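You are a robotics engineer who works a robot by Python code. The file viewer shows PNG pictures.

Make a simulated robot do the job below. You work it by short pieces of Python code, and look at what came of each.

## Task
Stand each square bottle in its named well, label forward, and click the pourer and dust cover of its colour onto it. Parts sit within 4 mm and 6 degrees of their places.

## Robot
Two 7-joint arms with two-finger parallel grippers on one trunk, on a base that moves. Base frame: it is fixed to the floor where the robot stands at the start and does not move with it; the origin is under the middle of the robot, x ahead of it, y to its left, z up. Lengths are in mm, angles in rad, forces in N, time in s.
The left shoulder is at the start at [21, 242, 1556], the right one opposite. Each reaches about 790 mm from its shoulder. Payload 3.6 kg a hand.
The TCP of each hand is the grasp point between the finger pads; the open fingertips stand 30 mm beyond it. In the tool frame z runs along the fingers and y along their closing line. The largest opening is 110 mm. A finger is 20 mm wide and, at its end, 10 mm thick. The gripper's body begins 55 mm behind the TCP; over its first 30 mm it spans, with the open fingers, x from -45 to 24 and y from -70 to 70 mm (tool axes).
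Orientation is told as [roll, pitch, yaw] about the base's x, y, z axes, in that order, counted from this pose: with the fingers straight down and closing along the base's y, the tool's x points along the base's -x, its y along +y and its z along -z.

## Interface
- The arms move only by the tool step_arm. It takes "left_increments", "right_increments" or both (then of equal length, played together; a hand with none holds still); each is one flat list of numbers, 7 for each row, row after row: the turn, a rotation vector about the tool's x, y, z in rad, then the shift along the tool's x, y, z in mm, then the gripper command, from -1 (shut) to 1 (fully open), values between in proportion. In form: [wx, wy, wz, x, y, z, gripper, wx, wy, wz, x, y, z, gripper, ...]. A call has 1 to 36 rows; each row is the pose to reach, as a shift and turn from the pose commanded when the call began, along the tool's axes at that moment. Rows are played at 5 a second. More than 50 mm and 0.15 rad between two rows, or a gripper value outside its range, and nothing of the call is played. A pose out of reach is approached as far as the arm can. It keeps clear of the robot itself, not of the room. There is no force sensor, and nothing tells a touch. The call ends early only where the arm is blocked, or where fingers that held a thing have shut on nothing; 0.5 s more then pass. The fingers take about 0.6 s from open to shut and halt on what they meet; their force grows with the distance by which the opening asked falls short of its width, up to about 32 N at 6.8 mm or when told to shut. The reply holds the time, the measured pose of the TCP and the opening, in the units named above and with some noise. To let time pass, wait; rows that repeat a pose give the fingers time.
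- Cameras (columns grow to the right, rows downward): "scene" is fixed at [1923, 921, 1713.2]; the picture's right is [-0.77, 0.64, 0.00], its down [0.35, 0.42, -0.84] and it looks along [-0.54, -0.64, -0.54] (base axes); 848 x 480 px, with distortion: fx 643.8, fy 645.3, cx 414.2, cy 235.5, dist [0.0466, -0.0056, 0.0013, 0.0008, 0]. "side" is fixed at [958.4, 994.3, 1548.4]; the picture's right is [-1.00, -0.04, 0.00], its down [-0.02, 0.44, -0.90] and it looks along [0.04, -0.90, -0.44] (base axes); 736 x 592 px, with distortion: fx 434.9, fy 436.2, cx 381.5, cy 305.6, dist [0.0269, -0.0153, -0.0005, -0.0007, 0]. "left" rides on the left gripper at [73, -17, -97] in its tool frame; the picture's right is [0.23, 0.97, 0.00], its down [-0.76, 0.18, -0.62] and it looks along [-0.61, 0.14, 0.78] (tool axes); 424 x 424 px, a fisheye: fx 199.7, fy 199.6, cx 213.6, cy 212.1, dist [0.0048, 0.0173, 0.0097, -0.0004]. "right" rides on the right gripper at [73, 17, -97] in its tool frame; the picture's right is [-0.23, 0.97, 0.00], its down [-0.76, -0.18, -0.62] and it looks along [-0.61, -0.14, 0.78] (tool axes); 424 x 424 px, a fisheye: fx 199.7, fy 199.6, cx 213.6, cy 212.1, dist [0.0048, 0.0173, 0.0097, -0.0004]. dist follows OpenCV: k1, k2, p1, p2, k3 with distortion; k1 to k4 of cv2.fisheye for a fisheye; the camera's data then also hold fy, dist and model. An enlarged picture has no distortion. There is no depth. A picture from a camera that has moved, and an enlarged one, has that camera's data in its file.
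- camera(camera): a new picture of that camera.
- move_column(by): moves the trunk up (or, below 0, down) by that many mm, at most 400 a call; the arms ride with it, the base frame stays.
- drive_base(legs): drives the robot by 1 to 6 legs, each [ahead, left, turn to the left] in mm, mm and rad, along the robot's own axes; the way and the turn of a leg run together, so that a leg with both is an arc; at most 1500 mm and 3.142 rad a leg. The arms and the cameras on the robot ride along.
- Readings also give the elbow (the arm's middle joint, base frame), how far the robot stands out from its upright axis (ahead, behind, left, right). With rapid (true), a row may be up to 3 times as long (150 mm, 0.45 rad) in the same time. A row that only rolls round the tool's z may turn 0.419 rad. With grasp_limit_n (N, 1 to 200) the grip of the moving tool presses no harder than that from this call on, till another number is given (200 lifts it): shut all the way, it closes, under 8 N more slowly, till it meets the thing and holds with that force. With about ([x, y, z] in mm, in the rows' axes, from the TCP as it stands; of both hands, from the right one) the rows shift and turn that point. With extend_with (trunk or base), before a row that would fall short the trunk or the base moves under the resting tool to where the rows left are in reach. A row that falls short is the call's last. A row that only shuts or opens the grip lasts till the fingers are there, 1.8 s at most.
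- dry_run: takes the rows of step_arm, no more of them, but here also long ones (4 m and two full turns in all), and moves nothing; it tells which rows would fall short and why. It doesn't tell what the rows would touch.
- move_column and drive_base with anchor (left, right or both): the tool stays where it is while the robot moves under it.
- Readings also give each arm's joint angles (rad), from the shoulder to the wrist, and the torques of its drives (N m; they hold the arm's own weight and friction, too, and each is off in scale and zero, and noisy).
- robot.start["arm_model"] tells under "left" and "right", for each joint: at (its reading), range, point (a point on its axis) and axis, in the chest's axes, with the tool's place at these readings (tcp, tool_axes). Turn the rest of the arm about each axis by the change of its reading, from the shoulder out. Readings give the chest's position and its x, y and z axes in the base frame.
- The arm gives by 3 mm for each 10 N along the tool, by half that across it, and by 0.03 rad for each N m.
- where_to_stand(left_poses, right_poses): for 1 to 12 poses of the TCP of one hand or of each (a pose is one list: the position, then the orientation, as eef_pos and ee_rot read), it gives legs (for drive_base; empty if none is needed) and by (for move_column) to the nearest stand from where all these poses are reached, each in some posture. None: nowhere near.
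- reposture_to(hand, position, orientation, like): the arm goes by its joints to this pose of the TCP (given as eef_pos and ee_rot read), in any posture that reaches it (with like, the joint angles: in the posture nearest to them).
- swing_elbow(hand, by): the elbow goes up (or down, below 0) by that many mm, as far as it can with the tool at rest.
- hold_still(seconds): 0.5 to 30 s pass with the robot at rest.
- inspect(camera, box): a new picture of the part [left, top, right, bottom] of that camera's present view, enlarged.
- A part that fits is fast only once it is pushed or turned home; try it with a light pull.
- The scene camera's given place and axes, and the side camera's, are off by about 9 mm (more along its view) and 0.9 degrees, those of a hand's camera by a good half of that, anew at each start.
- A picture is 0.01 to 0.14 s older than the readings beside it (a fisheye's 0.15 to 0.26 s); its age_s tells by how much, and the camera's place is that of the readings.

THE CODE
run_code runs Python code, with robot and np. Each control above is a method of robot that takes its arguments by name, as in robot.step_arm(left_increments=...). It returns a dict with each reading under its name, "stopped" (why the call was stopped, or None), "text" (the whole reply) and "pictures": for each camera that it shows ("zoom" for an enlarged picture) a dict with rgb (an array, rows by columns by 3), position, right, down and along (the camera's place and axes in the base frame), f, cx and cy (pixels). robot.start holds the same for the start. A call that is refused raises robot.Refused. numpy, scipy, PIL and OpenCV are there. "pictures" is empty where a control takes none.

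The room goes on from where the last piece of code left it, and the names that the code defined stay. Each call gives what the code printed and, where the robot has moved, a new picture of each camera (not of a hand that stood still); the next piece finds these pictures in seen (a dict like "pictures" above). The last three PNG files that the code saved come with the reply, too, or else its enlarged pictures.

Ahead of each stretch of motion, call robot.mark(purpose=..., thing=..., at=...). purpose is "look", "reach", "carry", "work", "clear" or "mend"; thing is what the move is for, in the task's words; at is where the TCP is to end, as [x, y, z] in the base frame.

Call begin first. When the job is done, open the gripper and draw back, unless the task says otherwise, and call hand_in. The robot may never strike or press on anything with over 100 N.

Request:
begin()

```text
The code runs in /workdir/runs/start0.
time: 0.0
left_eef_pos: [285.6, 13.3, 1091.0]
left_ee_rot: [-0.002, 0.0, 0.0]
left_gripper_width: 110.1
left_joint angles: [0.091, -0.058, -0.726, 1.681, 0.817, -2.239, 1.532]
left_joint torques: [6.85, -5.81, -0.24, 6.15, 0.03, 0.07, 0.16]
left_elbow: [71.2, 204.9, 1248.6]
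right_eef_pos: [342.4, -329.0, 1041.3]
right_ee_rot: [0.002, -0.001, 0.0]
right_gripper_width: 109.9
right_joint angles: [0.487, 0.899, -1.136, 1.578, 1.286, -1.33, 1.056]
right_joint torques: [9.83, 6.33, 4.29, 2.46, 0.0, -0.12, -0.06]
right_elbow: [129.3, -467.6, 1369.5]
trunk travel left (down, up): [-669.0, 94.0]
robot x, y, heading: [1.3, 0.3, 0.001]
stands out: [401.0, 326.0, 303.0, 544.0]
chest position: [2.4, -0.2, 1556.5]
chest axes: [[1.0, 0.0, -0.0024], [0.0, 1.0, 0.0002], [0.0024, -0.0002, 1.0]]
at 0 s; pictures: scene, right, left, side
```

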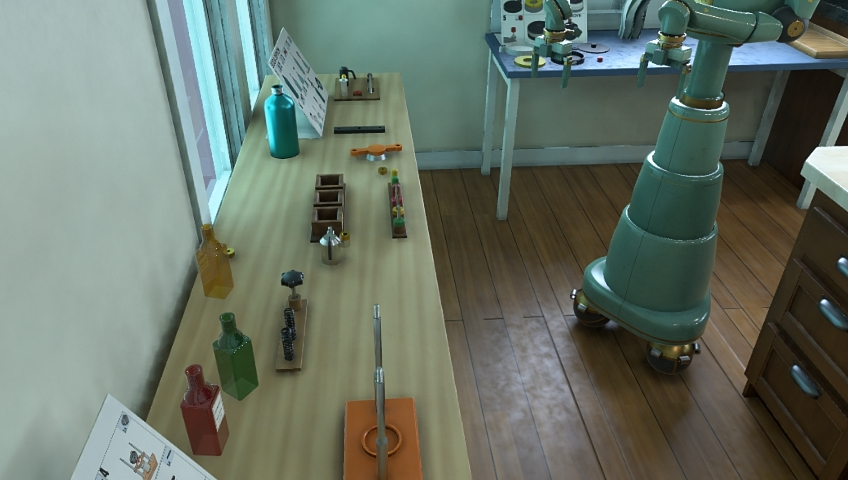

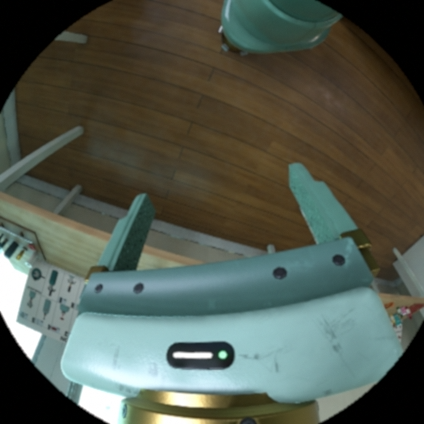

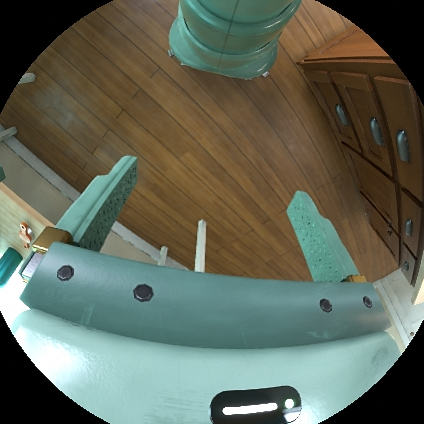

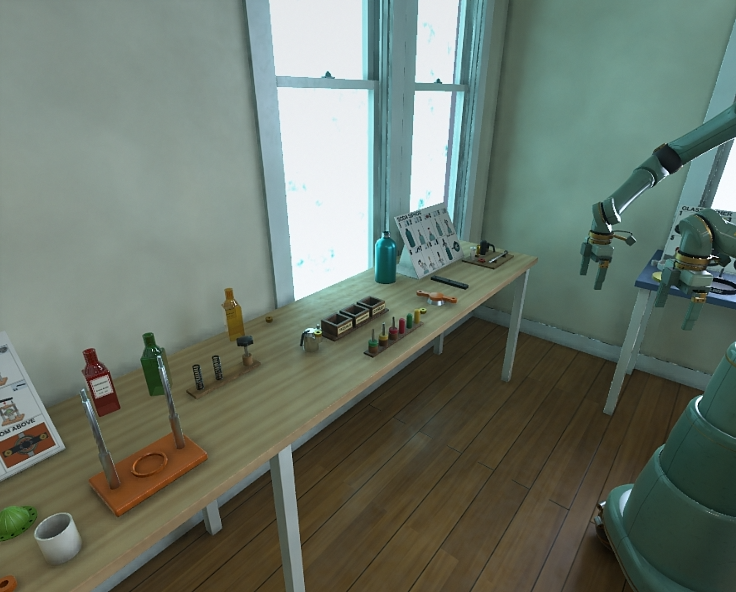

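```python
from PIL import Image
import cv2, json
def save(p,name,scale=1):
    im=Image.fromarray(p['rgb'])
    if scale!=1: im=im.resize((int(im.width*scale),int(im.height*scale)),Image.LANCZOS)
    im.save(name)
def meta(p): return {k:v for k,v in p.items() if k!='rgb'}
print(robot.start.keys())
print(robot.start['arm_model'])
for k,p in robot.start['pictures'].items(): print(k,meta(p))
z1=robot.inspect(camera='side',box=[300,275,440,375]); save(z1['pictures']['zoom'],'a.png'); print(z1['text'],meta(z1['pictures']['zoom']),z1['pictures']['zoom']['rgb'].shape)
z2=robot.inspect(camera='side',box=[70,275,280,435]); save(z2['pictures']['zoom'],'b.png')
z3=robot.inspect(camera='scene',box=[290,155,430,275]); save(z3['pictures']['zoom'],'c.png')
```

```text
dict_keys(['stopped', 'text', 'time', 'left_eef_pos', 'left_ee_rot', 'left_gripper_width', 'left_joint angles', 'left_joint torques', 'left_elbow', 'right_eef_pos', 'right_ee_rot', 'right_gripper_width', 'right_joint angles', 'right_joint torques', 'right_elbow', 'trunk travel left (down, up)', 'robot x, y, heading', 'stands out', 'chest position', 'chest axes', 'pictures', 'arm_model'])
{'left': {'at': [0.09093, -0.05829, -0.72571, 1.68128, 0.81647, -2.23856, 1.53153], 'range': [[-1.15192, 2.96706], [-0.40143, 2.56563], [-2.56563, 2.56563], [0.03491, 2.51327], [-2.86234, 2.86234], [-2.86234, 2.86234], [-3.00197, 3.00197]], 'point': [[19.6, 173.9, 0.2], [19.6, 242.0, 0.2], [28.1, 236.5, -92.8], [69.6, 204.4, -306.8], [141.6, 140.5, -315.4], [284.0, 12.8, -273.2], [284.1, 12.8, -328.2]], 'axis': [[0.0, -1.0, 0.0002], [0.9958, 0.0, 0.0911], [-0.091, 0.0585, 0.9941], [-0.6648, -0.7468, -0.0169], [-0.7269, 0.652, -0.2158], [-0.8664, -0.0339, 0.4982], [-0.0023, 0.0, 1.0]], 'slides': [False, False, False, False, False, False,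 False], 'tcp': [284.4, 12.8, -463.2], 'tool_axes': [[-1.0, 0.0, -0.0023], [0.0, 1.0, 0.0], [0.0023, 0.0, -1.0]]}, 'right': {'at': [0.4873, 0.89954, -1.13708, 1.57725, 1.28543, -1.33012, 1.0554], 'range': [[-1.15192, 2.96706], [-0.40143, 2.56563], [-2.56563, 2.56563], [0.03491, 2.51327], [-2.86234, 2.86234], [-2.86234, 2.86234], [-3.00197, 3.00197]], 'point': [[19.6, -173.4, 0.3], [19.6, -241.4, 0.3], [46.9, -314.7, -51.1], [131.0, -469.3, -183.7], [204.4, -439.6, -239.2], [341.9, -328.1, -322.9], [342.0, -328.2, -377.9]], 'axis': [[0.0, -1.0, 0.0002], [-0.8835, -0.0001, -0.4684], [0.2913, -0.7832, -0.5493], [0.6475, -0.2613, 0.7158], [0.7023, 0.5692, -0.4275], [0.7549, -0.4267, -0.4981], [0.0024, -0.0006, -1.0]], 'slides': [False, False, False, False, False, False, False], 'tcp': [342.4, -328.2, -512.9], 'tool_axes': [[-1.0, -0.0005, -0.0024], [-0.0005, 1.0, -0.0006], [0.0024, -0.0006, -1.0]]}}
scene {'position': array([1923. ,  921. , 1713.2]), 'right': array([-0.7664,  0.6423,  0.    ]), 'down': array([ 0.3499,  0.4174, -0.8387]), 'along': array([-0.5387, -0.6428, -0.5447]), 'f': 643.8, 'cx': 414.2, 'cy': 235.5, 'fy': 645.3, 'dist': array([ 0.0466, -0.0056,  0.0013,  0.0008,  0.    ]), 'model': 'radial', 'age_s': 0.052}
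right {'position': array([ 269.1, -313.1, 1139. ]), 'right': array([ 2.273e-01,  9.739e-01, -1.000e-04]), 'down': array([ 0.7619, -0.1778,  0.6229]), 'along': array([ 0.6065, -0.1417, -0.7824]), 'f': 199.7, 'cx': 213.6, 'cy': 212.1, 'fy': 199.6, 'dist': array([ 0.0048,  0.0173,  0.0097, -0.0004]), 'model': 'fisheye', 'age_s': 0.174}
left {'position': array([ 210.3,   -5.6, 1188.1]), 'right': array([-2.284e-01,  9.735e-01,  4.000e-04]), 'down': array([0.7619, 0.1785, 0.6227]), 'along': array([ 0.6061,  0.1426, -0.7825]), 'f': 199.7, 'cx': 213.6, 'cy': 212.1, 'fy': 199.6, 'dist': array([ 0.0048,  0.0173,  0.0097, -0.0004]), 'model': 'fisheye', 'age_s': 0.206}
side {'position': array([ 958.4,  994.3, 1548.4]), 'right': array([-0.999 , -0.0448,  0.    ]), 'down': array([-0.0196,  0.438 , -0.8988]), 'along': array([ 0.0403, -0.8979, -0.4384]), 'f': 434.9, 'cx': 381.5, 'cy': 305.6, 'fy': 436.2, 'dist': array([ 0.0269, -0.0153, -0.0005, -0.0007,  0.    ]), 'model': 'radial', 'age_s': 0.043}
5.26 times; it has an f, cx and cy of its own {'position': array([ 958.4,  994.3, 1548.4]), 'right': array([-0.999 , -0.0448,  0.    ]), 'down': array([-0.0196,  0.438 , -0.8988]), 'along': array([ 0.0403, -0.8979, -0.4384]), 'f': 2288.9, 'cx': 428.3, 'cy': 192.4, 'age_s': 0.043} (589, 736, 3)
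at 0 s; pictures: a.png, b.png, c.png
```

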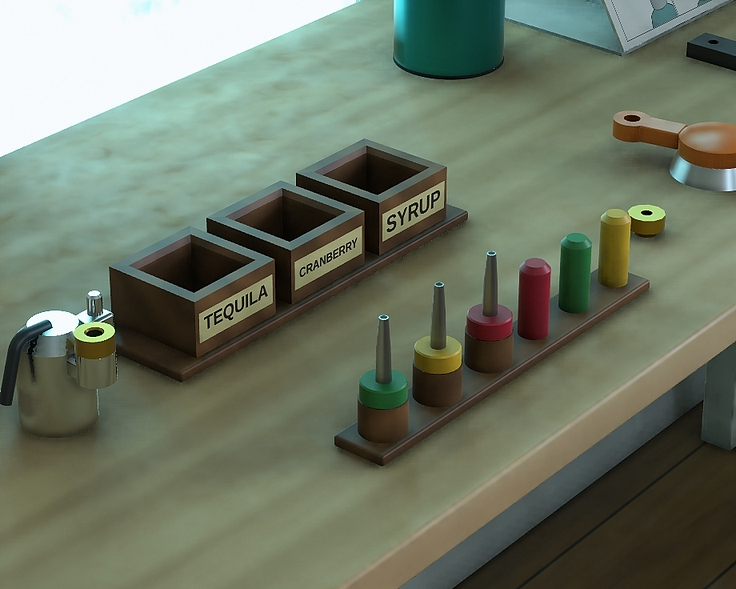

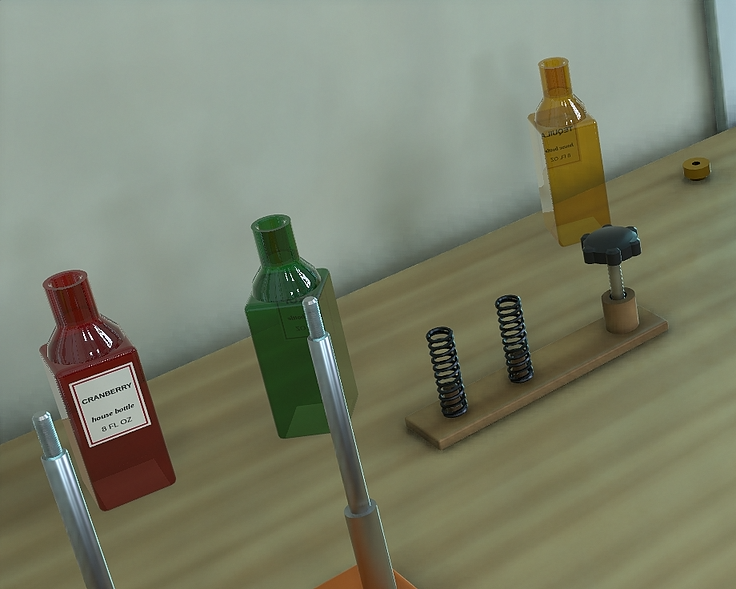

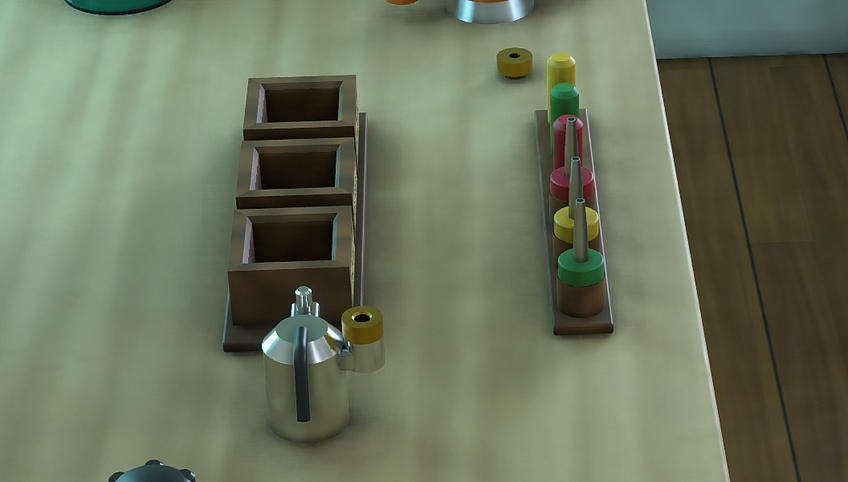

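```python
Z={}
def zoom(cam,box,name=None):
    p=robot.inspect(camera=cam,box=[int(b) for b in box])['pictures']['zoom']
    if name: Z[name]=p; save(p,name+'.png')
    return p
Z['a']=z1['pictures']['zoom'];Z['b']=z2['pictures']['zoom'];Z['c']=z3['pictures']['zoom']
zoom('scene',[130,300,330,470],'d')
zoom('scene',[160,215,280,305],'e')
zoom('side',[190,280,280,350],'f')
```

```text
at 0 s; pictures: d.png, e.png, f.png
```

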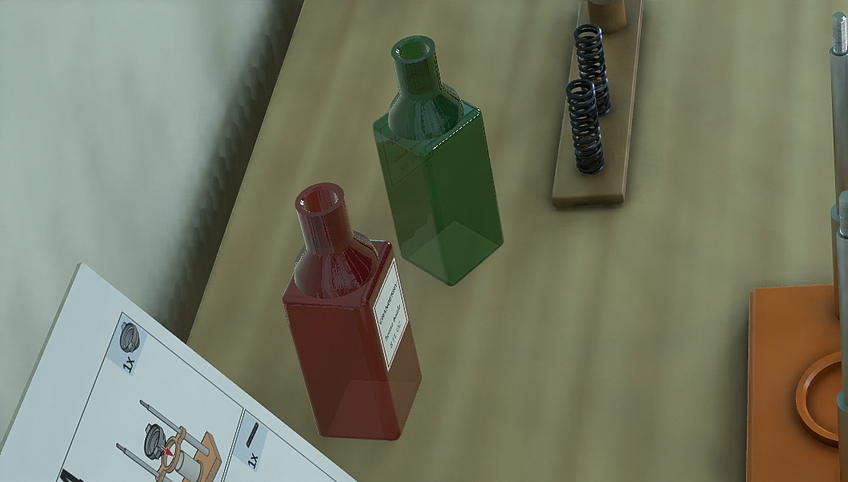

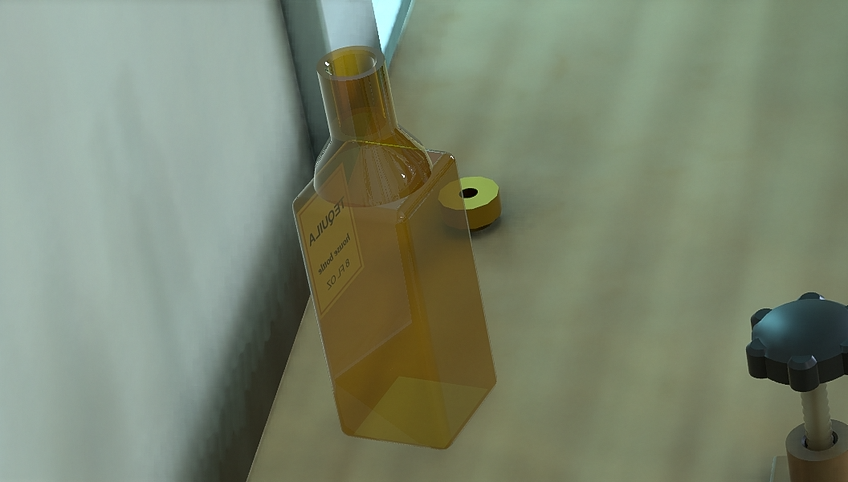

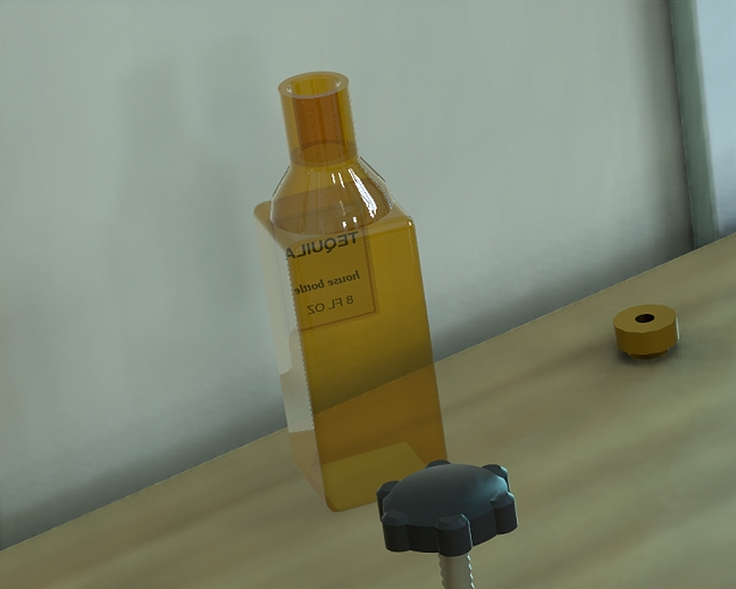

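```python
zoom('side',[70,325,190,421],'g')
zoom('side',[352,295,437,363],'h')
zoom('side',[310,287,395,355],'i')
```

```text
at 0 s; pictures: g.png, h.png, i.png
```

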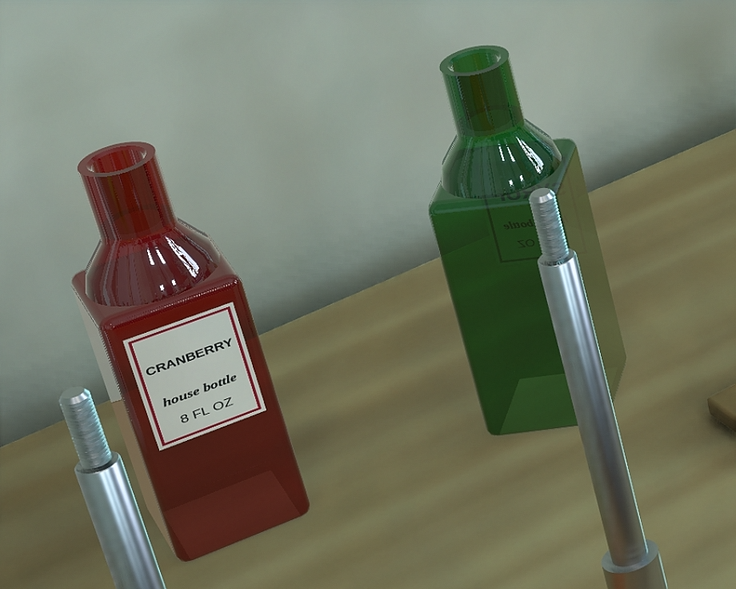

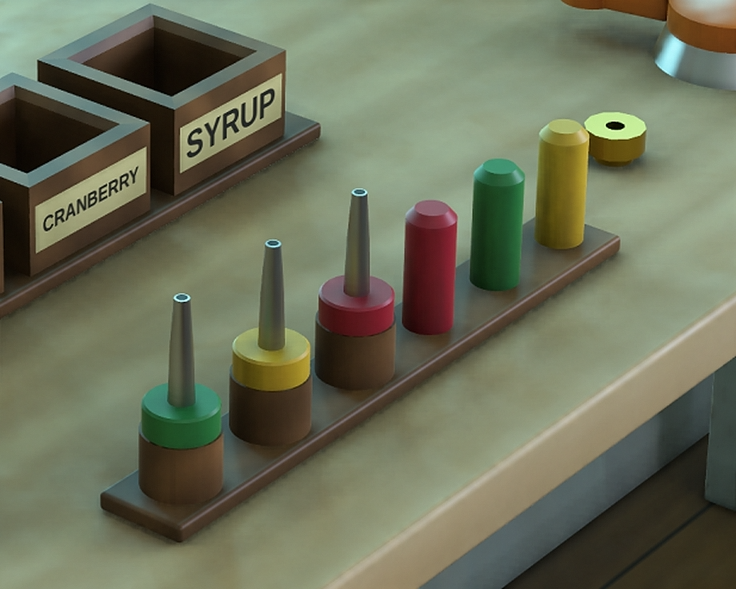

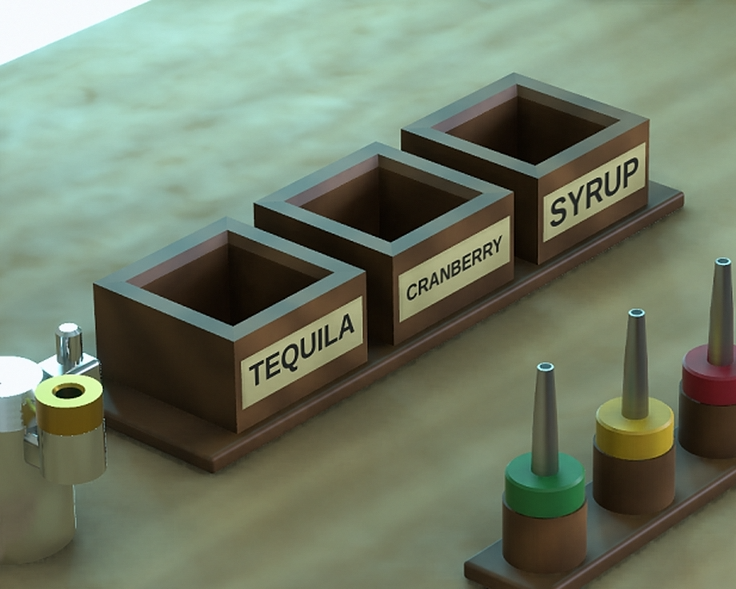

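```python
zoom('scene',[290,165,431,245],'j')
zoom('scene',[515,10,715,110],'k')
zoom('side',[570,210,736,342],'l')
```

```text
at 0 s; pictures: j.png, k.png, l.png
```

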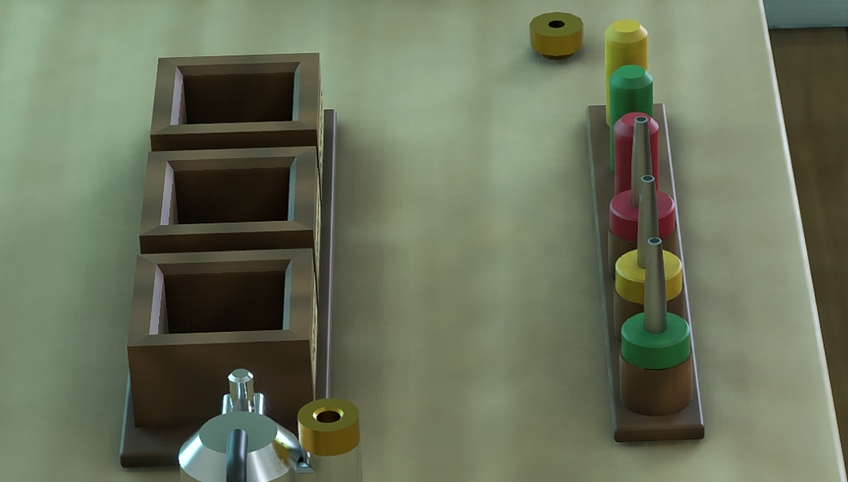

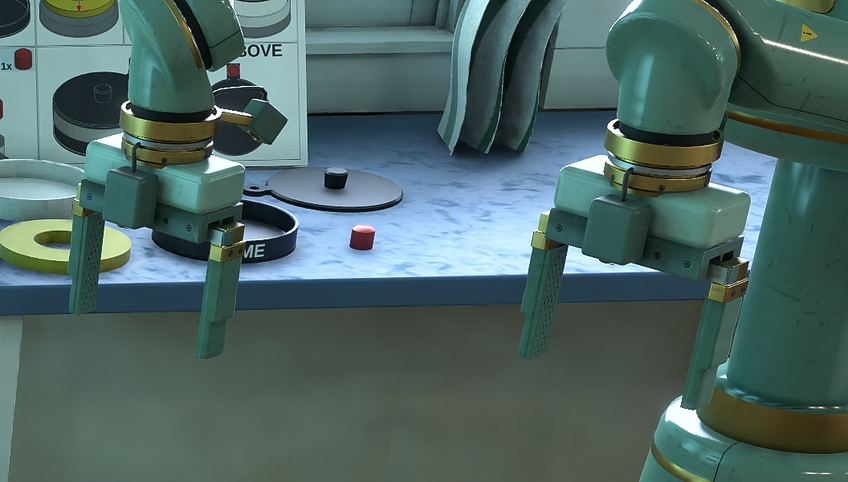

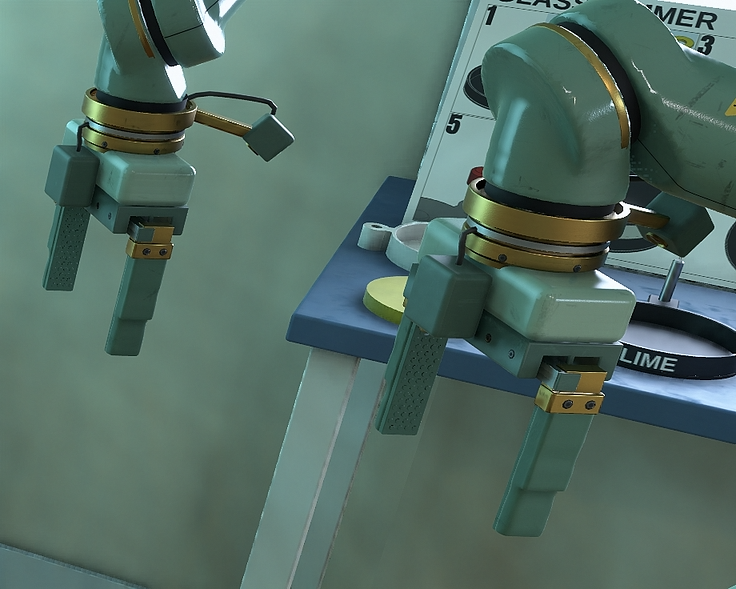

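```python
from scipy.spatial.transform import Rotation as Ro
from scipy.optimize import least_squares
np.set_printoptions(precision=2,suppress=True,linewidth=160)
camof={'a':'side','b':'side','c':'scene','d':'scene','e':'scene','f':'side','g':'side','h':'side','i':'side','j':'scene','k':'scene','l':'side'}
def camRT(p,corr=None):
    R=np.array([p['right'],p['down'],p['along']]).T
    u,s,vt=np.linalg.svd(R);R=u@vt
    t=np.array(p['position'],float)
    if corr is not None:
        t=t+R@corr[3:6]; R=R@Ro.from_rotvec(corr[:3]).as_matrix()
    return R,t
def proj(p,X,corr=None):
    R,t=camRT(p,corr)
    Xc=(np.atleast_2d(X)-t)@R
    fy=p.get('fy',p['f'])
    if p.get('model')=='fisheye':
        r=np.hypot(Xc[:,0],Xc[:,1]);th=np.arctan2(r,Xc[:,2]);k=p['dist']
        td=th*(1+k[0]*th**2+k[1]*th**4+k[2]*th**6+k[3]*th**8)
        x=Xc[:,0]/r*td;y=Xc[:,1]/r*td
    else:
        x=Xc[:,0]/Xc[:,2];y=Xc[:,1]/Xc[:,2]
        if p.get('model')=='radial':
            k1,k2,p1,p2,k3=p['dist'];r2=x*x+y*y;d=1+k1*r2+k2*r2**2+k3*r2**3
            x,y=x*d+2*p1*x*y+p2*(r2+2*x*x),y*d+p1*(r2+2*y*y)+2*p2*x*y
    o=np.c_[p['f']*x+p['cx'],fy*y+p['cy']]
    return o if np.ndim(X)>1 else o[0]
def ray(p,uv,corr=None):
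    R,t=camRT(p,corr)
    fy=p.get('fy',p['f'])
    x=(uv[0]-p['cx'])/p['f'];y=(uv[1]-p['cy'])/fy
    if p.get('model')=='fisheye':
        td=np.hypot(x,y);k=p['dist'];th=td
        for _ in range(30): th=th-(th*(1+k[0]*th**2+k[1]*th**4+k[2]*th**6+k[3]*th**8)-td)/(1+3*k[0]*th**2+5*k[1]*th**4+7*k[2]*th**6+9*k[3]*th**8)
        d=np.array([np.sin(th)*x/td,np.sin(th)*y/td,np.cos(th)])
    else:
        if p.get('model')=='radial':
            x,y=cv2.undistortPoints(np.array([[[x,y]]],float),np.eye(3),np.array(p['dist'])).ravel()
        d=np.array([x,y,1.])
    d=R@d
    return t,d/np.linalg.norm(d)
def tri(rays):
    A=np.zeros((3,3));b=np.zeros(3)
    for t,d in rays:
        M=np.eye(3)-np.outer(d,d);A+=M;b+=M@t
    X=np.linalg.solve(A,b)
    return X,[round(float(np.linalg.norm(np.cross(X-t,d))),2) for t,d in rays]
def onz(r,z):
    t,d=r;return t+d*(z-t[2])/d[2]
obs={
'T_bn':[('i',(94,283)),('j',(127,347))],'T_fn':[('i',(235,342)),('j',(310,339))],'T_ff':[('i',(366,271)),('j',(313,248))],'T_bf':[('i',(227,217)),('j',(137,254))],
'C_bn':[('i',(253.5,203)),('j',(139.5,236))],'C_fn':[('i',(393,257)),('j',(314,230))],'C_ff':[('i',(514,192)),('j',(316.5,146))],'C_bf':[('i',(377,141.5)),('j',(148.5,152))],
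'S_bn':[('i',(401,129.5)),('j',(150,135))],'S_fn':[('i',(538,179)),('j',(317,130))],'S_ff':[('i',(649.5,119)),('j',(319.5,53))],'S_bf':[('i',(515,72.5)),('j',(158,58))],
'pg':[('h',(181.5,297.5)),('j',(655,241))],'py':[('h',(273.5,243)),('j',(648,179))],'pr':[('h',(359.5,192)),('j',(641.5,120))],
'cr':[('h',(432,207.5)),('j',(636,119))],'cg':[('h',(499,166)),('j',(631,72))],'cy':[('h',(564.5,127)),('j',(626,26))],
'bR':[('g',(117,160)),('d',(319.5,199))],'bG':[('g',(474.5,61)),('d',(413,49.5))],'bY':[('f',(313.5,84.5)),('e',(351,63.5))],
'nut1':[('h',(615,125)),('j',(556,23.5))],'nut2':[('f',(645,317.5)),('e',(469,193))],'nut3':[('i',(68.5,390)),('j',(328,415))],
'rod1':[('g',(541,194)),('d',(839,15))],
}
known=[('k',(81,312),[342.4,-329-60,1011.3]),('k',(207.5,356),[342.4,-329+60,1011.3]),('k',(531,357),[285.6,13.3-60,1061]),
('l',(57.5,289),[342.4,-329-60,1011.3]),('l',(121.5,353),[342.4,-329+60,1011.3]),('l',(396,432),[285.6,13.3-60,1061]),('l',(517,533),[285.6,13.3+60,1061])]
for n,o in obs.items(): print(n,*tri([ray(Z[k],uv) for k,uv in o]))
for k,uv,X in known: print(k,proj(Z[k],np.array(X))-uv)
names=[n for n in obs if n!='rod1']
X0=np.array([tri([ray(Z[k],uv) for k,uv in obs[n]])[0] for n in names])
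def res(v):
    C={'scene':v[:6],'side':v[6:12]};X=dict(zip(names,v[12:].reshape(-1,3)));r=[]
    for n in names:
        for k,uv in obs[n]: r+=list((proj(Z[k],X[n],C[camof[k]])-uv)/1.0)
    for k,uv,P in known: r+=list((proj(Z[k],np.array(P),C[camof[k]])-uv)/2.5)
    for c in C.values(): r+=list(c[:3]/0.01)+list(c[3:]/np.array([6,6,10]))
    zs=np.array([X[n][2] for n in names if n[1]=='_']);r+=list((zs-zs.mean())/0.3)
    for g in (['pg','py','pr'],['cr','cg','cy'],['bR','bG','bY'],['nut1','nut2']):
        zs=np.array([X[n][2] for n in g]);r+=list((zs-zs.mean())/0.5)
    return np.array(r)
s=least_squares(res,np.r_[np.zeros(12),X0.ravel()],x_scale='jac')
C={'scene':s.x[:6],'side':s.x[6:12]};X=dict(zip(names,s.x[12:].reshape(-1,3)))
print(s.cost,[(np.degrees(c[:3]),c[3:]) for c in C.values()])
for n in names: print(n,X[n])
for k,uv,P in known: print(k,proj(Z[k],np.array(P),C[camof[k]])-uv)
```

```text
T_bn [1226.61 -319.86  846.26] [1.89, 1.89]
T_fn [1163.93 -274.42  846.41] [1.49, 1.49]
T_ff [1119.6  -336.3   846.35] [1.15, 1.15]
T_bf [1181.9  -382.06  846.11] [1.08, 1.08]
C_bn [1172.61 -394.62  846.35] [1.21, 1.21]
C_fn [1110.04 -349.38  846.13] [1.13, 1.13]
C_ff [1065.38 -411.92  845.89] [0.61, 0.61]
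C_bf [1127.59 -457.64  845.73] [0.85, 0.85]
S_bn [1118.46 -470.58  845.72] [0.61, 0.61]
S_fn [1056.17 -424.87  845.7 ] [0.66, 0.66]
S_ff [1011.45 -487.35  845.51] [0.21, 0.21]
S_bf [1073.4  -533.93  845.05] [0.31, 0.31]
pg [1038.75 -195.02  883.05] [1.32, 1.32]
py [1007.2  -239.03  882.65] [1.19, 1.19]
pr [ 976.02 -282.45  882.53] [0.86, 0.86]
cr [ 947.83 -322.26  856.1 ] [0.38, 0.38]
cg [ 920.93 -359.7   856.12] [0.21, 0.21]
cy [ 893.39 -398.05  855.71] [0.29, 0.29]
bR [1710.6   119.33  977.12] [5.0, 5.0]
bG [1611.45   33.46  976.  ] [4.65, 4.65]
bY [1509.5  -267.98  975.23] [3.47, 3.47]
nut1 [ 867.04 -489.37  812.15] [0.67, 0.67]
nut2 [1428.22 -382.41  815.42] [2.5, 2.5]
nut3 [1212.21 -189.32  871.06] [2.32, 2.32]
rod1 [1448.5   258.68 1058.42] [4.53, 4.53]
k [-18.35  -5.41]
k [-18.95  -6.31]
k [-18.39  -8.66]
l [ 10.58 -12.37]
l [ 11.82 -11.92]
l [ 13.85 -14.03]
l [ 15.76 -14.48]
5.120389739843442 [(array([-0.01, -0.21, -0.22]), array([-3.86, -3.3 , -0.85])), (array([ 0.24,  0.2 , -0.71]), array([ 2.24,  5.41, -0.56]))]
T_bn [1223.26 -345.71  832.93]
T_fn [1159.29 -300.17  833.03]
T_ff [1114.34 -363.87  833.07]
T_bf [1178.   -409.59  832.95]
C_bn [1168.54 -422.78  833.02]
C_fn [1104.69 -377.14  833.03]
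C_ff [1059.4  -441.35  833.02]
C_bf [1123.   -487.07  832.94]
S_bn [1113.73 -500.39  832.95]
S_fn [1050.09 -454.52  833.  ]
S_ff [1004.69 -518.75  833.  ]
S_bf [1068.15 -564.95  832.87]
pg [1032.06 -219.59  871.2 ]
py [1000.09 -264.66  871.09]
pr [ 968.45 -309.26  871.09]
cr [ 939.47 -350.62  844.01]
cg [ 912.1  -389.23  844.07]
cy [ 884.18 -428.41  843.94]
bR [1713.46  104.61  962.59]
bG [1613.35   17.29  962.67]
bY [1511.52 -289.88  962.91]
nut1 [ 857.   -522.54  799.44]
nut2 [1428.2  -409.49  799.64]
nut3 [1208.37 -212.47  858.24]
k [-0.38  0.18]
k [-0.83 -0.13]
k [ 0.66 -1.13]
l [0.44 0.2 ]
l [0.49 0.73]
l [-0.23  0.29]
l [-0.39  0.08]
at 0 s; pictures: none, as the robot has not moved
```

```python
W={k:np.mean([X[k+'_'+c] for c in ('bn','fn','ff','bf')],0) for k in 'TCS'}
lv=W['T']-W['S'];lv[2]=0;lv/=np.linalg.norm(lv);av=np.array([lv[1],-lv[0],0]);HD=np.arctan2(av[1],av[0])
O=W['C']*[1,1,0];RT=np.array([av,lv,[0,0,1]]).T
toT=lambda P:(np.array(P)-O)@RT
toB=lambda P:np.array(P)@RT.T+O
print(np.degrees(HD),O)
for n in names: print(n,toT(X[n]))
R_=lambda k,uv:ray(Z[k],uv,C[camof[k]])
def T2(*o):
    P,e=tri([R_(k,uv) for k,uv in o]);return toT(P),e
print('strip near-front top',T2(('h',(182,529)),('j',(704,427))),'near-back',T2(('h',(101,496)),('j',(615,431))))
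print('strip bottom',T2(('h',(182,543)),('j',(704,439))))
print('T bottom front near',T2(('i',(238,433)),('j',(310,421))),T2(('i',(99,372)),('j',(134,428))))
print('pourer top ring',T2(('h',(181.5,403)),('j',(656,329))))
print('red bot',T2(('g',(182,563)),('d',(398,441))),T2(('g',(311,513)),('d',(422,379))))
print('red top',T2(('g',(103,322)),('d',(372,307))),T2(('g',(240,276)),('d',(391,241))),T2(('g',(72,277)),('d',(283,302))))
print('green bot',T2(('g',(489,436)),('d',(452,287))))
print('green top',T2(('g',(429,206)),('d',(428,155))),T2(('g',(575,140)),('d',(426,80))))
print('yel bot',T2(('f',(331,513)),('e',(447,450))),T2(('f',(291,461)),('e',(343,433))))
print('yel top',T2(('f',(277,238)),('e',(403,220))),T2(('f',(415,218)),('e',(455,154))),T2(('f',(254,206)),('e',(292,203))))
print('robot',toT([0,0,0]))
```

```text
-35.28630583514216 [1113.91 -432.09    0.  ]
T_bn [ 39.37 133.67 832.93]
T_fn [-39.16 133.89 833.03]
T_ff [-39.05  55.93 833.07]
T_bf [ 39.32  55.39 832.95]
C_bn [ 39.22  39.16 833.02]
C_fn [-39.27  39.52 833.03]
C_ff [-39.14 -39.05 833.02]
C_bf [ 39.18 -39.63 832.94]
S_bn [ 39.31 -55.86 832.95]
S_fn [-39.14 -55.18 833.  ]
S_ff [ -39.08 -133.83  833.  ]
S_bf [  39.4  -134.89  832.87]
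pg [-189.56  126.17  871.2 ]
py [-189.62   70.92  871.09]
pr [-189.69   16.23  871.09]
cr [-189.45  -34.27  844.01]
cg [-189.48  -81.6   844.07]
cy [-189.64 -129.71  843.94]
bR [179.37 784.43 962.59]
bG [148.1  655.33 962.67]
bY [242.42 345.76 962.91]
nut1 [-157.46 -222.24  799.44]
nut2 [243.5  200.   799.64]
nut3 [-49.76 233.83 858.24]
strip near-front top (array([-208.83,  149.23,  789.68]), [0.11, 0.11]) near-back (array([-169.84,  149.43,  789.2 ]), [0.24, 0.24])
strip bottom (array([-208.79,  149.17,  783.43]), [0.18, 0.18])
T bottom front near (array([-36.56, 131.53, 789.66]), [0.08, 0.08]) (array([ 40.07, 132.89, 790.9 ]), [0.35, 0.35])
pourer top ring (array([-189.57,  125.86,  826.28]), [0.21, 0.21])
red bot (array([158.87, 812.31, 785.7 ]), [0.27, 0.27]) (array([152.57, 763.54, 784.01]), [0.63, 0.63])
red top (array([154.37, 813.99, 908.05]), [2.44, 2.44]) (array([152.4 , 762.98, 905.96]), [0.72, 0.72]) (array([206.31, 805.84, 905.05]), [0.69, 0.69])
green bot (array([144.24, 689.6 , 785.75]), [0.01, 0.01])
green top (array([141.9 , 690.64, 907.45]), [1.42, 1.42]) (array([154.24, 619.11, 904.86]), [1.09, 1.09])
yel bot (array([226.18, 377.17, 786.09]), [0.15, 0.15]) (array([271.96, 364.63, 788.39]), [0.05, 0.05])
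yel top (array([223.11, 384.33, 913.38]), [2.0, 2.0]) (array([212.36, 328.42, 906.15]), [0.55, 0.55]) (array([272.78, 361.99, 906.34]), [0.21, 0.21])
robot [-1158.85  -290.76     0.  ]
at 0 s; pictures: none, as the robot has not moved
```

```python
from PIL import ImageDraw
def circ(c,r,z,n=48):
    t=np.linspace(0,2*np.pi,n+1);return np.c_[c[0]+r*np.cos(t),c[1]+r*np.sin(t),np.full(n+1,z)]
def sq(c,w,z,yaw=0):
    R=Ro.from_euler('z',yaw).as_matrix()
    return np.array([[1,1,0],[1,-1,0],[-1,-1,0],[-1,1,0],[1,1,0]])*w/2@R.T+[c[0],c[1],z]
def box(c,w,z0,z1,yaw=0):
    a,b=sq(c,w,z0,yaw),sq(c,w,z1,yaw);return [a,b]+[np.array([a[i],b[i]]) for i in range(4)]
def bottle(c,yaw,z0=782.7):
    return box(c,52,z0,z0+125,yaw)+[circ(c,14,z0+180),circ(c,10,z0+180),circ(c,14,z0+148),circ(c,24.5,z0+125)]
def over(p,curves,corr=None,s=2,crop=None,frame=True,col=(255,0,255)):
    im=Image.fromarray(p['rgb']).resize((int(p['rgb'].shape[1]*s),int(p['rgb'].shape[0]*s)),Image.LANCZOS);d=ImageDraw.Draw(im)
    for c in curves:
        uv=(proj(p,toB(c) if frame else c,corr)+.5)*s-.5
        d.line([tuple(x) for x in uv],fill=col,width=1)
    if crop: im=im.crop([int(x*s) for x in crop])
    return im
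def hcat(ims,name):
    w=sum(i.width for i in ims);h=max(i.height for i in ims);o=Image.new('RGB',(w,h));x=0
    for i in ims:o.paste(i,(x,0));x+=i.width
    o.save(name)
B={'R':toT(X['bR']),'G':toT(X['bG']),'Y':toT(X['bY'])}
yaw={'R':np.radians(-7),'G':np.radians(-35.5),'Y':np.radians(-15.5)}
cv=sum([bottle(B[k],yaw[k]) for k in B],[])
hcat([over(Z['d'],cv,C['scene'],2,(260,20,520,460)),over(Z['e'],cv,C['scene'],2,(270,20,520,460))],'o1.png')
over(Z['g'],cv,C['side'],1.8).save('o2.png');over(Z['f'],cv,C['side'],2,(220,50,480,540)).save('o3.png')
```

```text
at 0 s; pictures: o1.png, o2.png, o3.png
```

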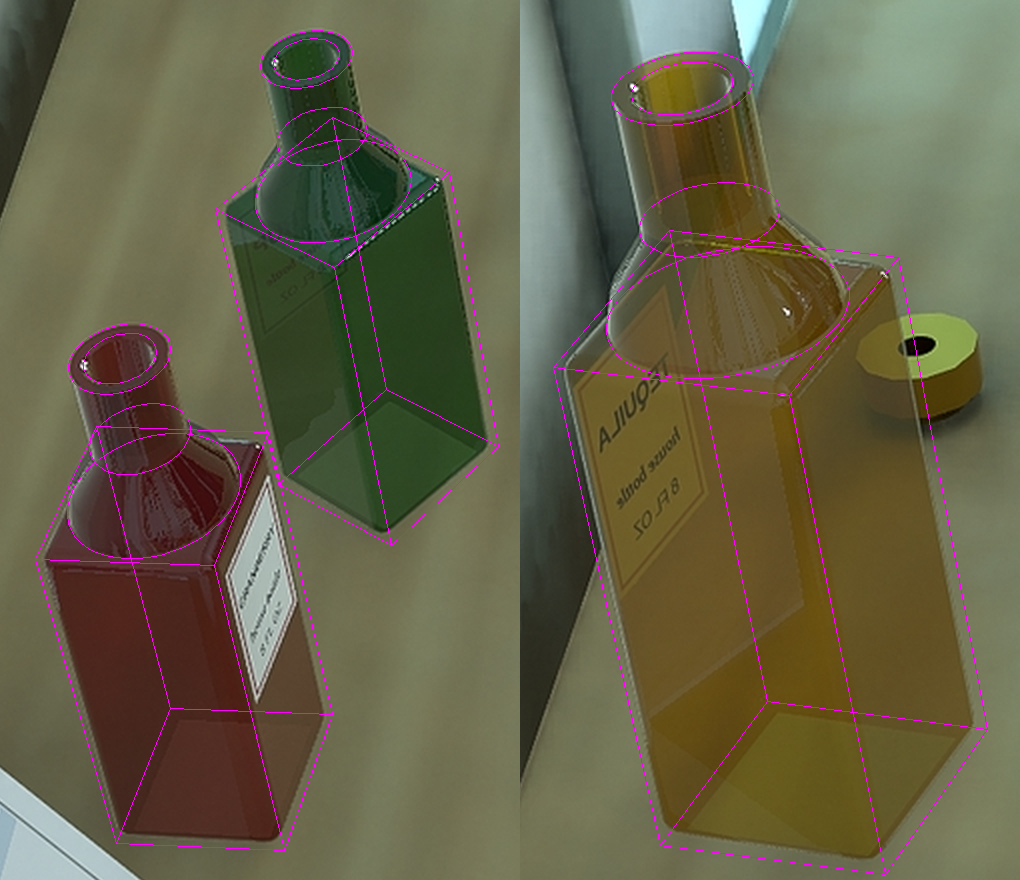

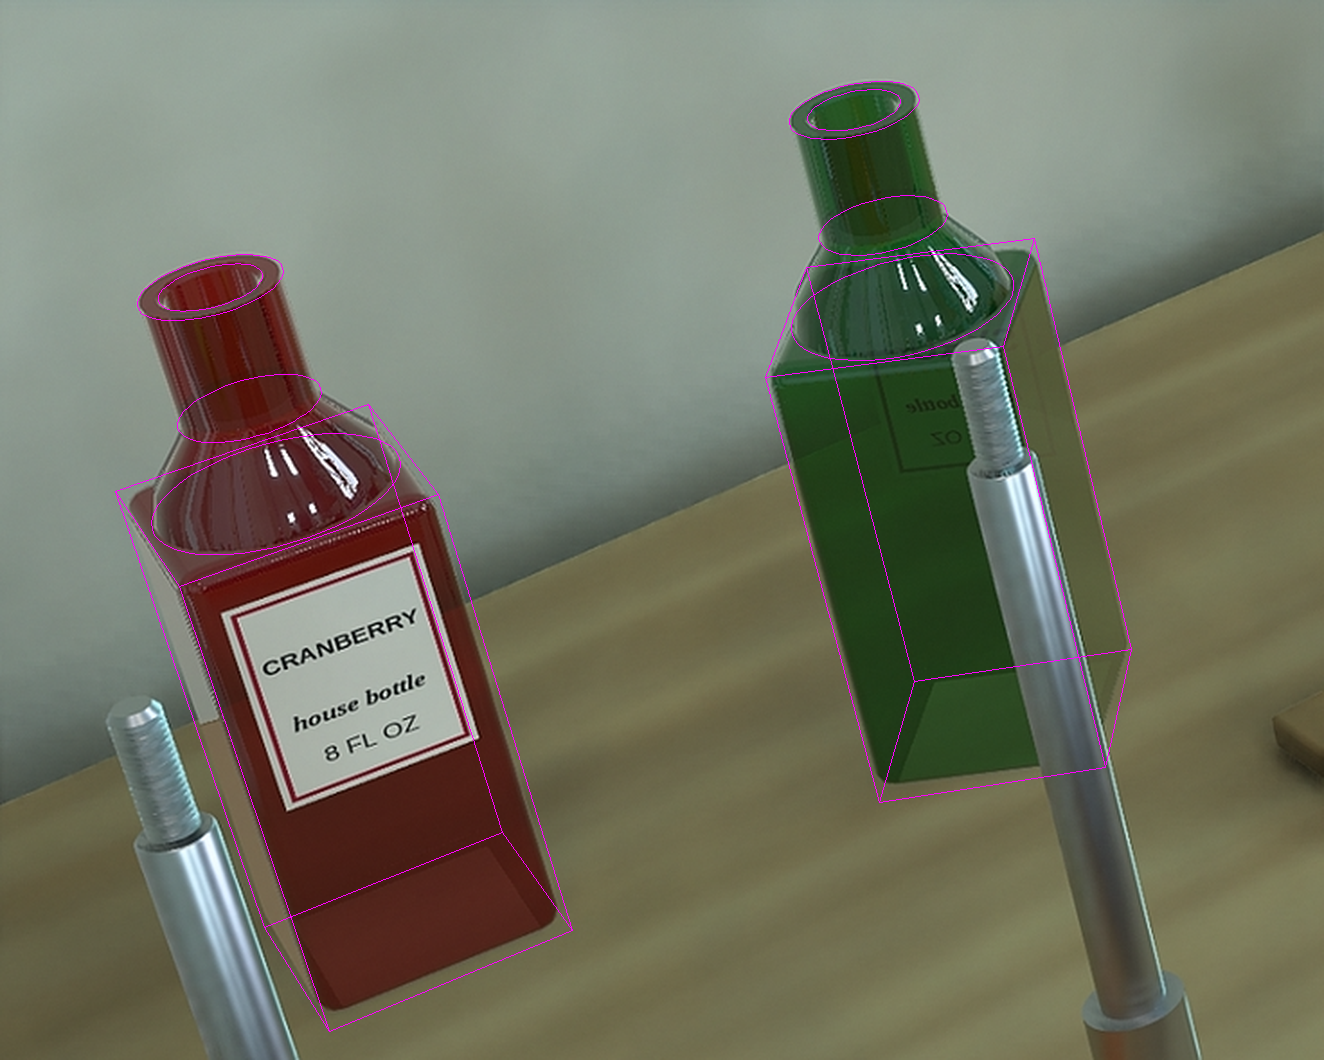

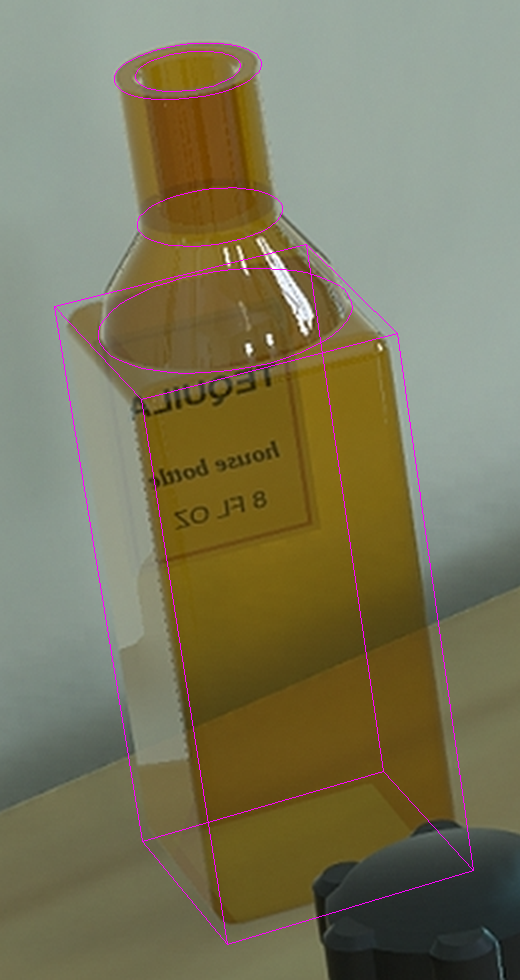

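```python
S0=robot.start['pictures']
Z['scene']=S0['scene'];Z['side']=S0['side'];camof.update(scene='scene',side='side',m='scene',n='side')
for uv in [(401,73),(430,245),(468,478),(266,75),(203,235),(150,415)]: print('edge',toT(onz(R_('scene',uv),783)))
print('edge j',toT(onz(R_('j',(762,0)),783)),toT(onz(R_('j',(845,470)),783)))
for uv in [(506,381),(214,533),(438,354),(609,414)]: print('leg',toT(onz(R_('side',uv),0)))
def ona(r,a):
    t,d=r;t=toT(t);d=d@RT;return t+d*(a-t[0])/d[0]
print('front leg',ona(R_('side',(282,455)),-240),ona(R_('side',(294,590)),-240))
print('rod',T2(('g',(541,194)),('d',(839,15))),ona(R_('g',(76,394)),-115))
print('knob',T2(('f',(445,485)),('e',(806,328))))
print('siphon',T2(('side',(385.5,232)),('scene',(277,87))))
print('card top',T2(('side',(395,219)),('scene',(268,62))),T2(('side',(444,202)),('scene',(284,27))))
print('card2 top',T2(('side',(6,333)),('scene',(109,394))))
print('cabinet',toT(onz(R_('scene',(744,397)),0)))
print('cams',toT(S0['scene']['position']),toT(S0['side']['position']))
zoom('scene',[480,0,848,400],'m');zoom('side',[180,240,620,592],'n')
cvs=[circ([0,0],r,z) for r,z in [(130,783),(200,450),(300,150),(80,1000)]]
over(Z['m'],cvs,C['scene'],2,frame=False).save('m.png')
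def poseT(P,yawT,pitch=0): return list(toB(P))+[0,pitch,HD+yawT]
print(robot.where_to_stand(left_poses=[poseT([242,346,918],np.radians(74.5)),poseT([0,95,925],np.radians(-90))])['text'])
```

```text
edge [ -269.82 -1151.13   783.  ]
edge [-265.97  186.35  783.  ]
edge [-261.41  887.55  783.  ]
edge [  308.15 -1164.07   783.  ]
edge [329.87  93.6  783.  ]
edge [305.23 706.92 783.  ]
edge j [-268.22 -273.65  783.  ] [-268.23  177.89  783.  ]
leg [ -224.93 -1113.07     0.  ]
leg [252.64 555.37   0.  ]
leg [  253.52 -1114.84     0.  ]
leg [ -784.22 -1179.94     0.  ]
front leg [-240.    559.49  706.  ] [-240.    569.78  164.75]
rod (array([-119.85,  747.01, 1048.09]), [0.29, 0.29]) [-115.    888.77 1044.62]
knob (array([ 60.21, 429.29, 881.99]), [1.12, 1.12])
siphon (array([ 158.81, -389.39, 1009.33]), [0.48, 0.48])
card top (array([ 194.67, -508.28, 1043.13]), [5.84, 5.84]) (array([ 180.03, -914.28, 1048.91]), [0.46, 0.46])
card2 top (array([ 252.66,  906.15, 1042.38]), [1.61, 1.61])
cabinet [-1392.48    52.3     -0.  ]
cams [-121.18 1571.87 1713.2 ] [-950.91 1074.49 1548.4 ]
legs: [[825.0, -150.0, 0.0], [0.0, 0.0, -1.047]]
by: -400.0
at 0 s; pictures: scene, side, n.png, m.png
```

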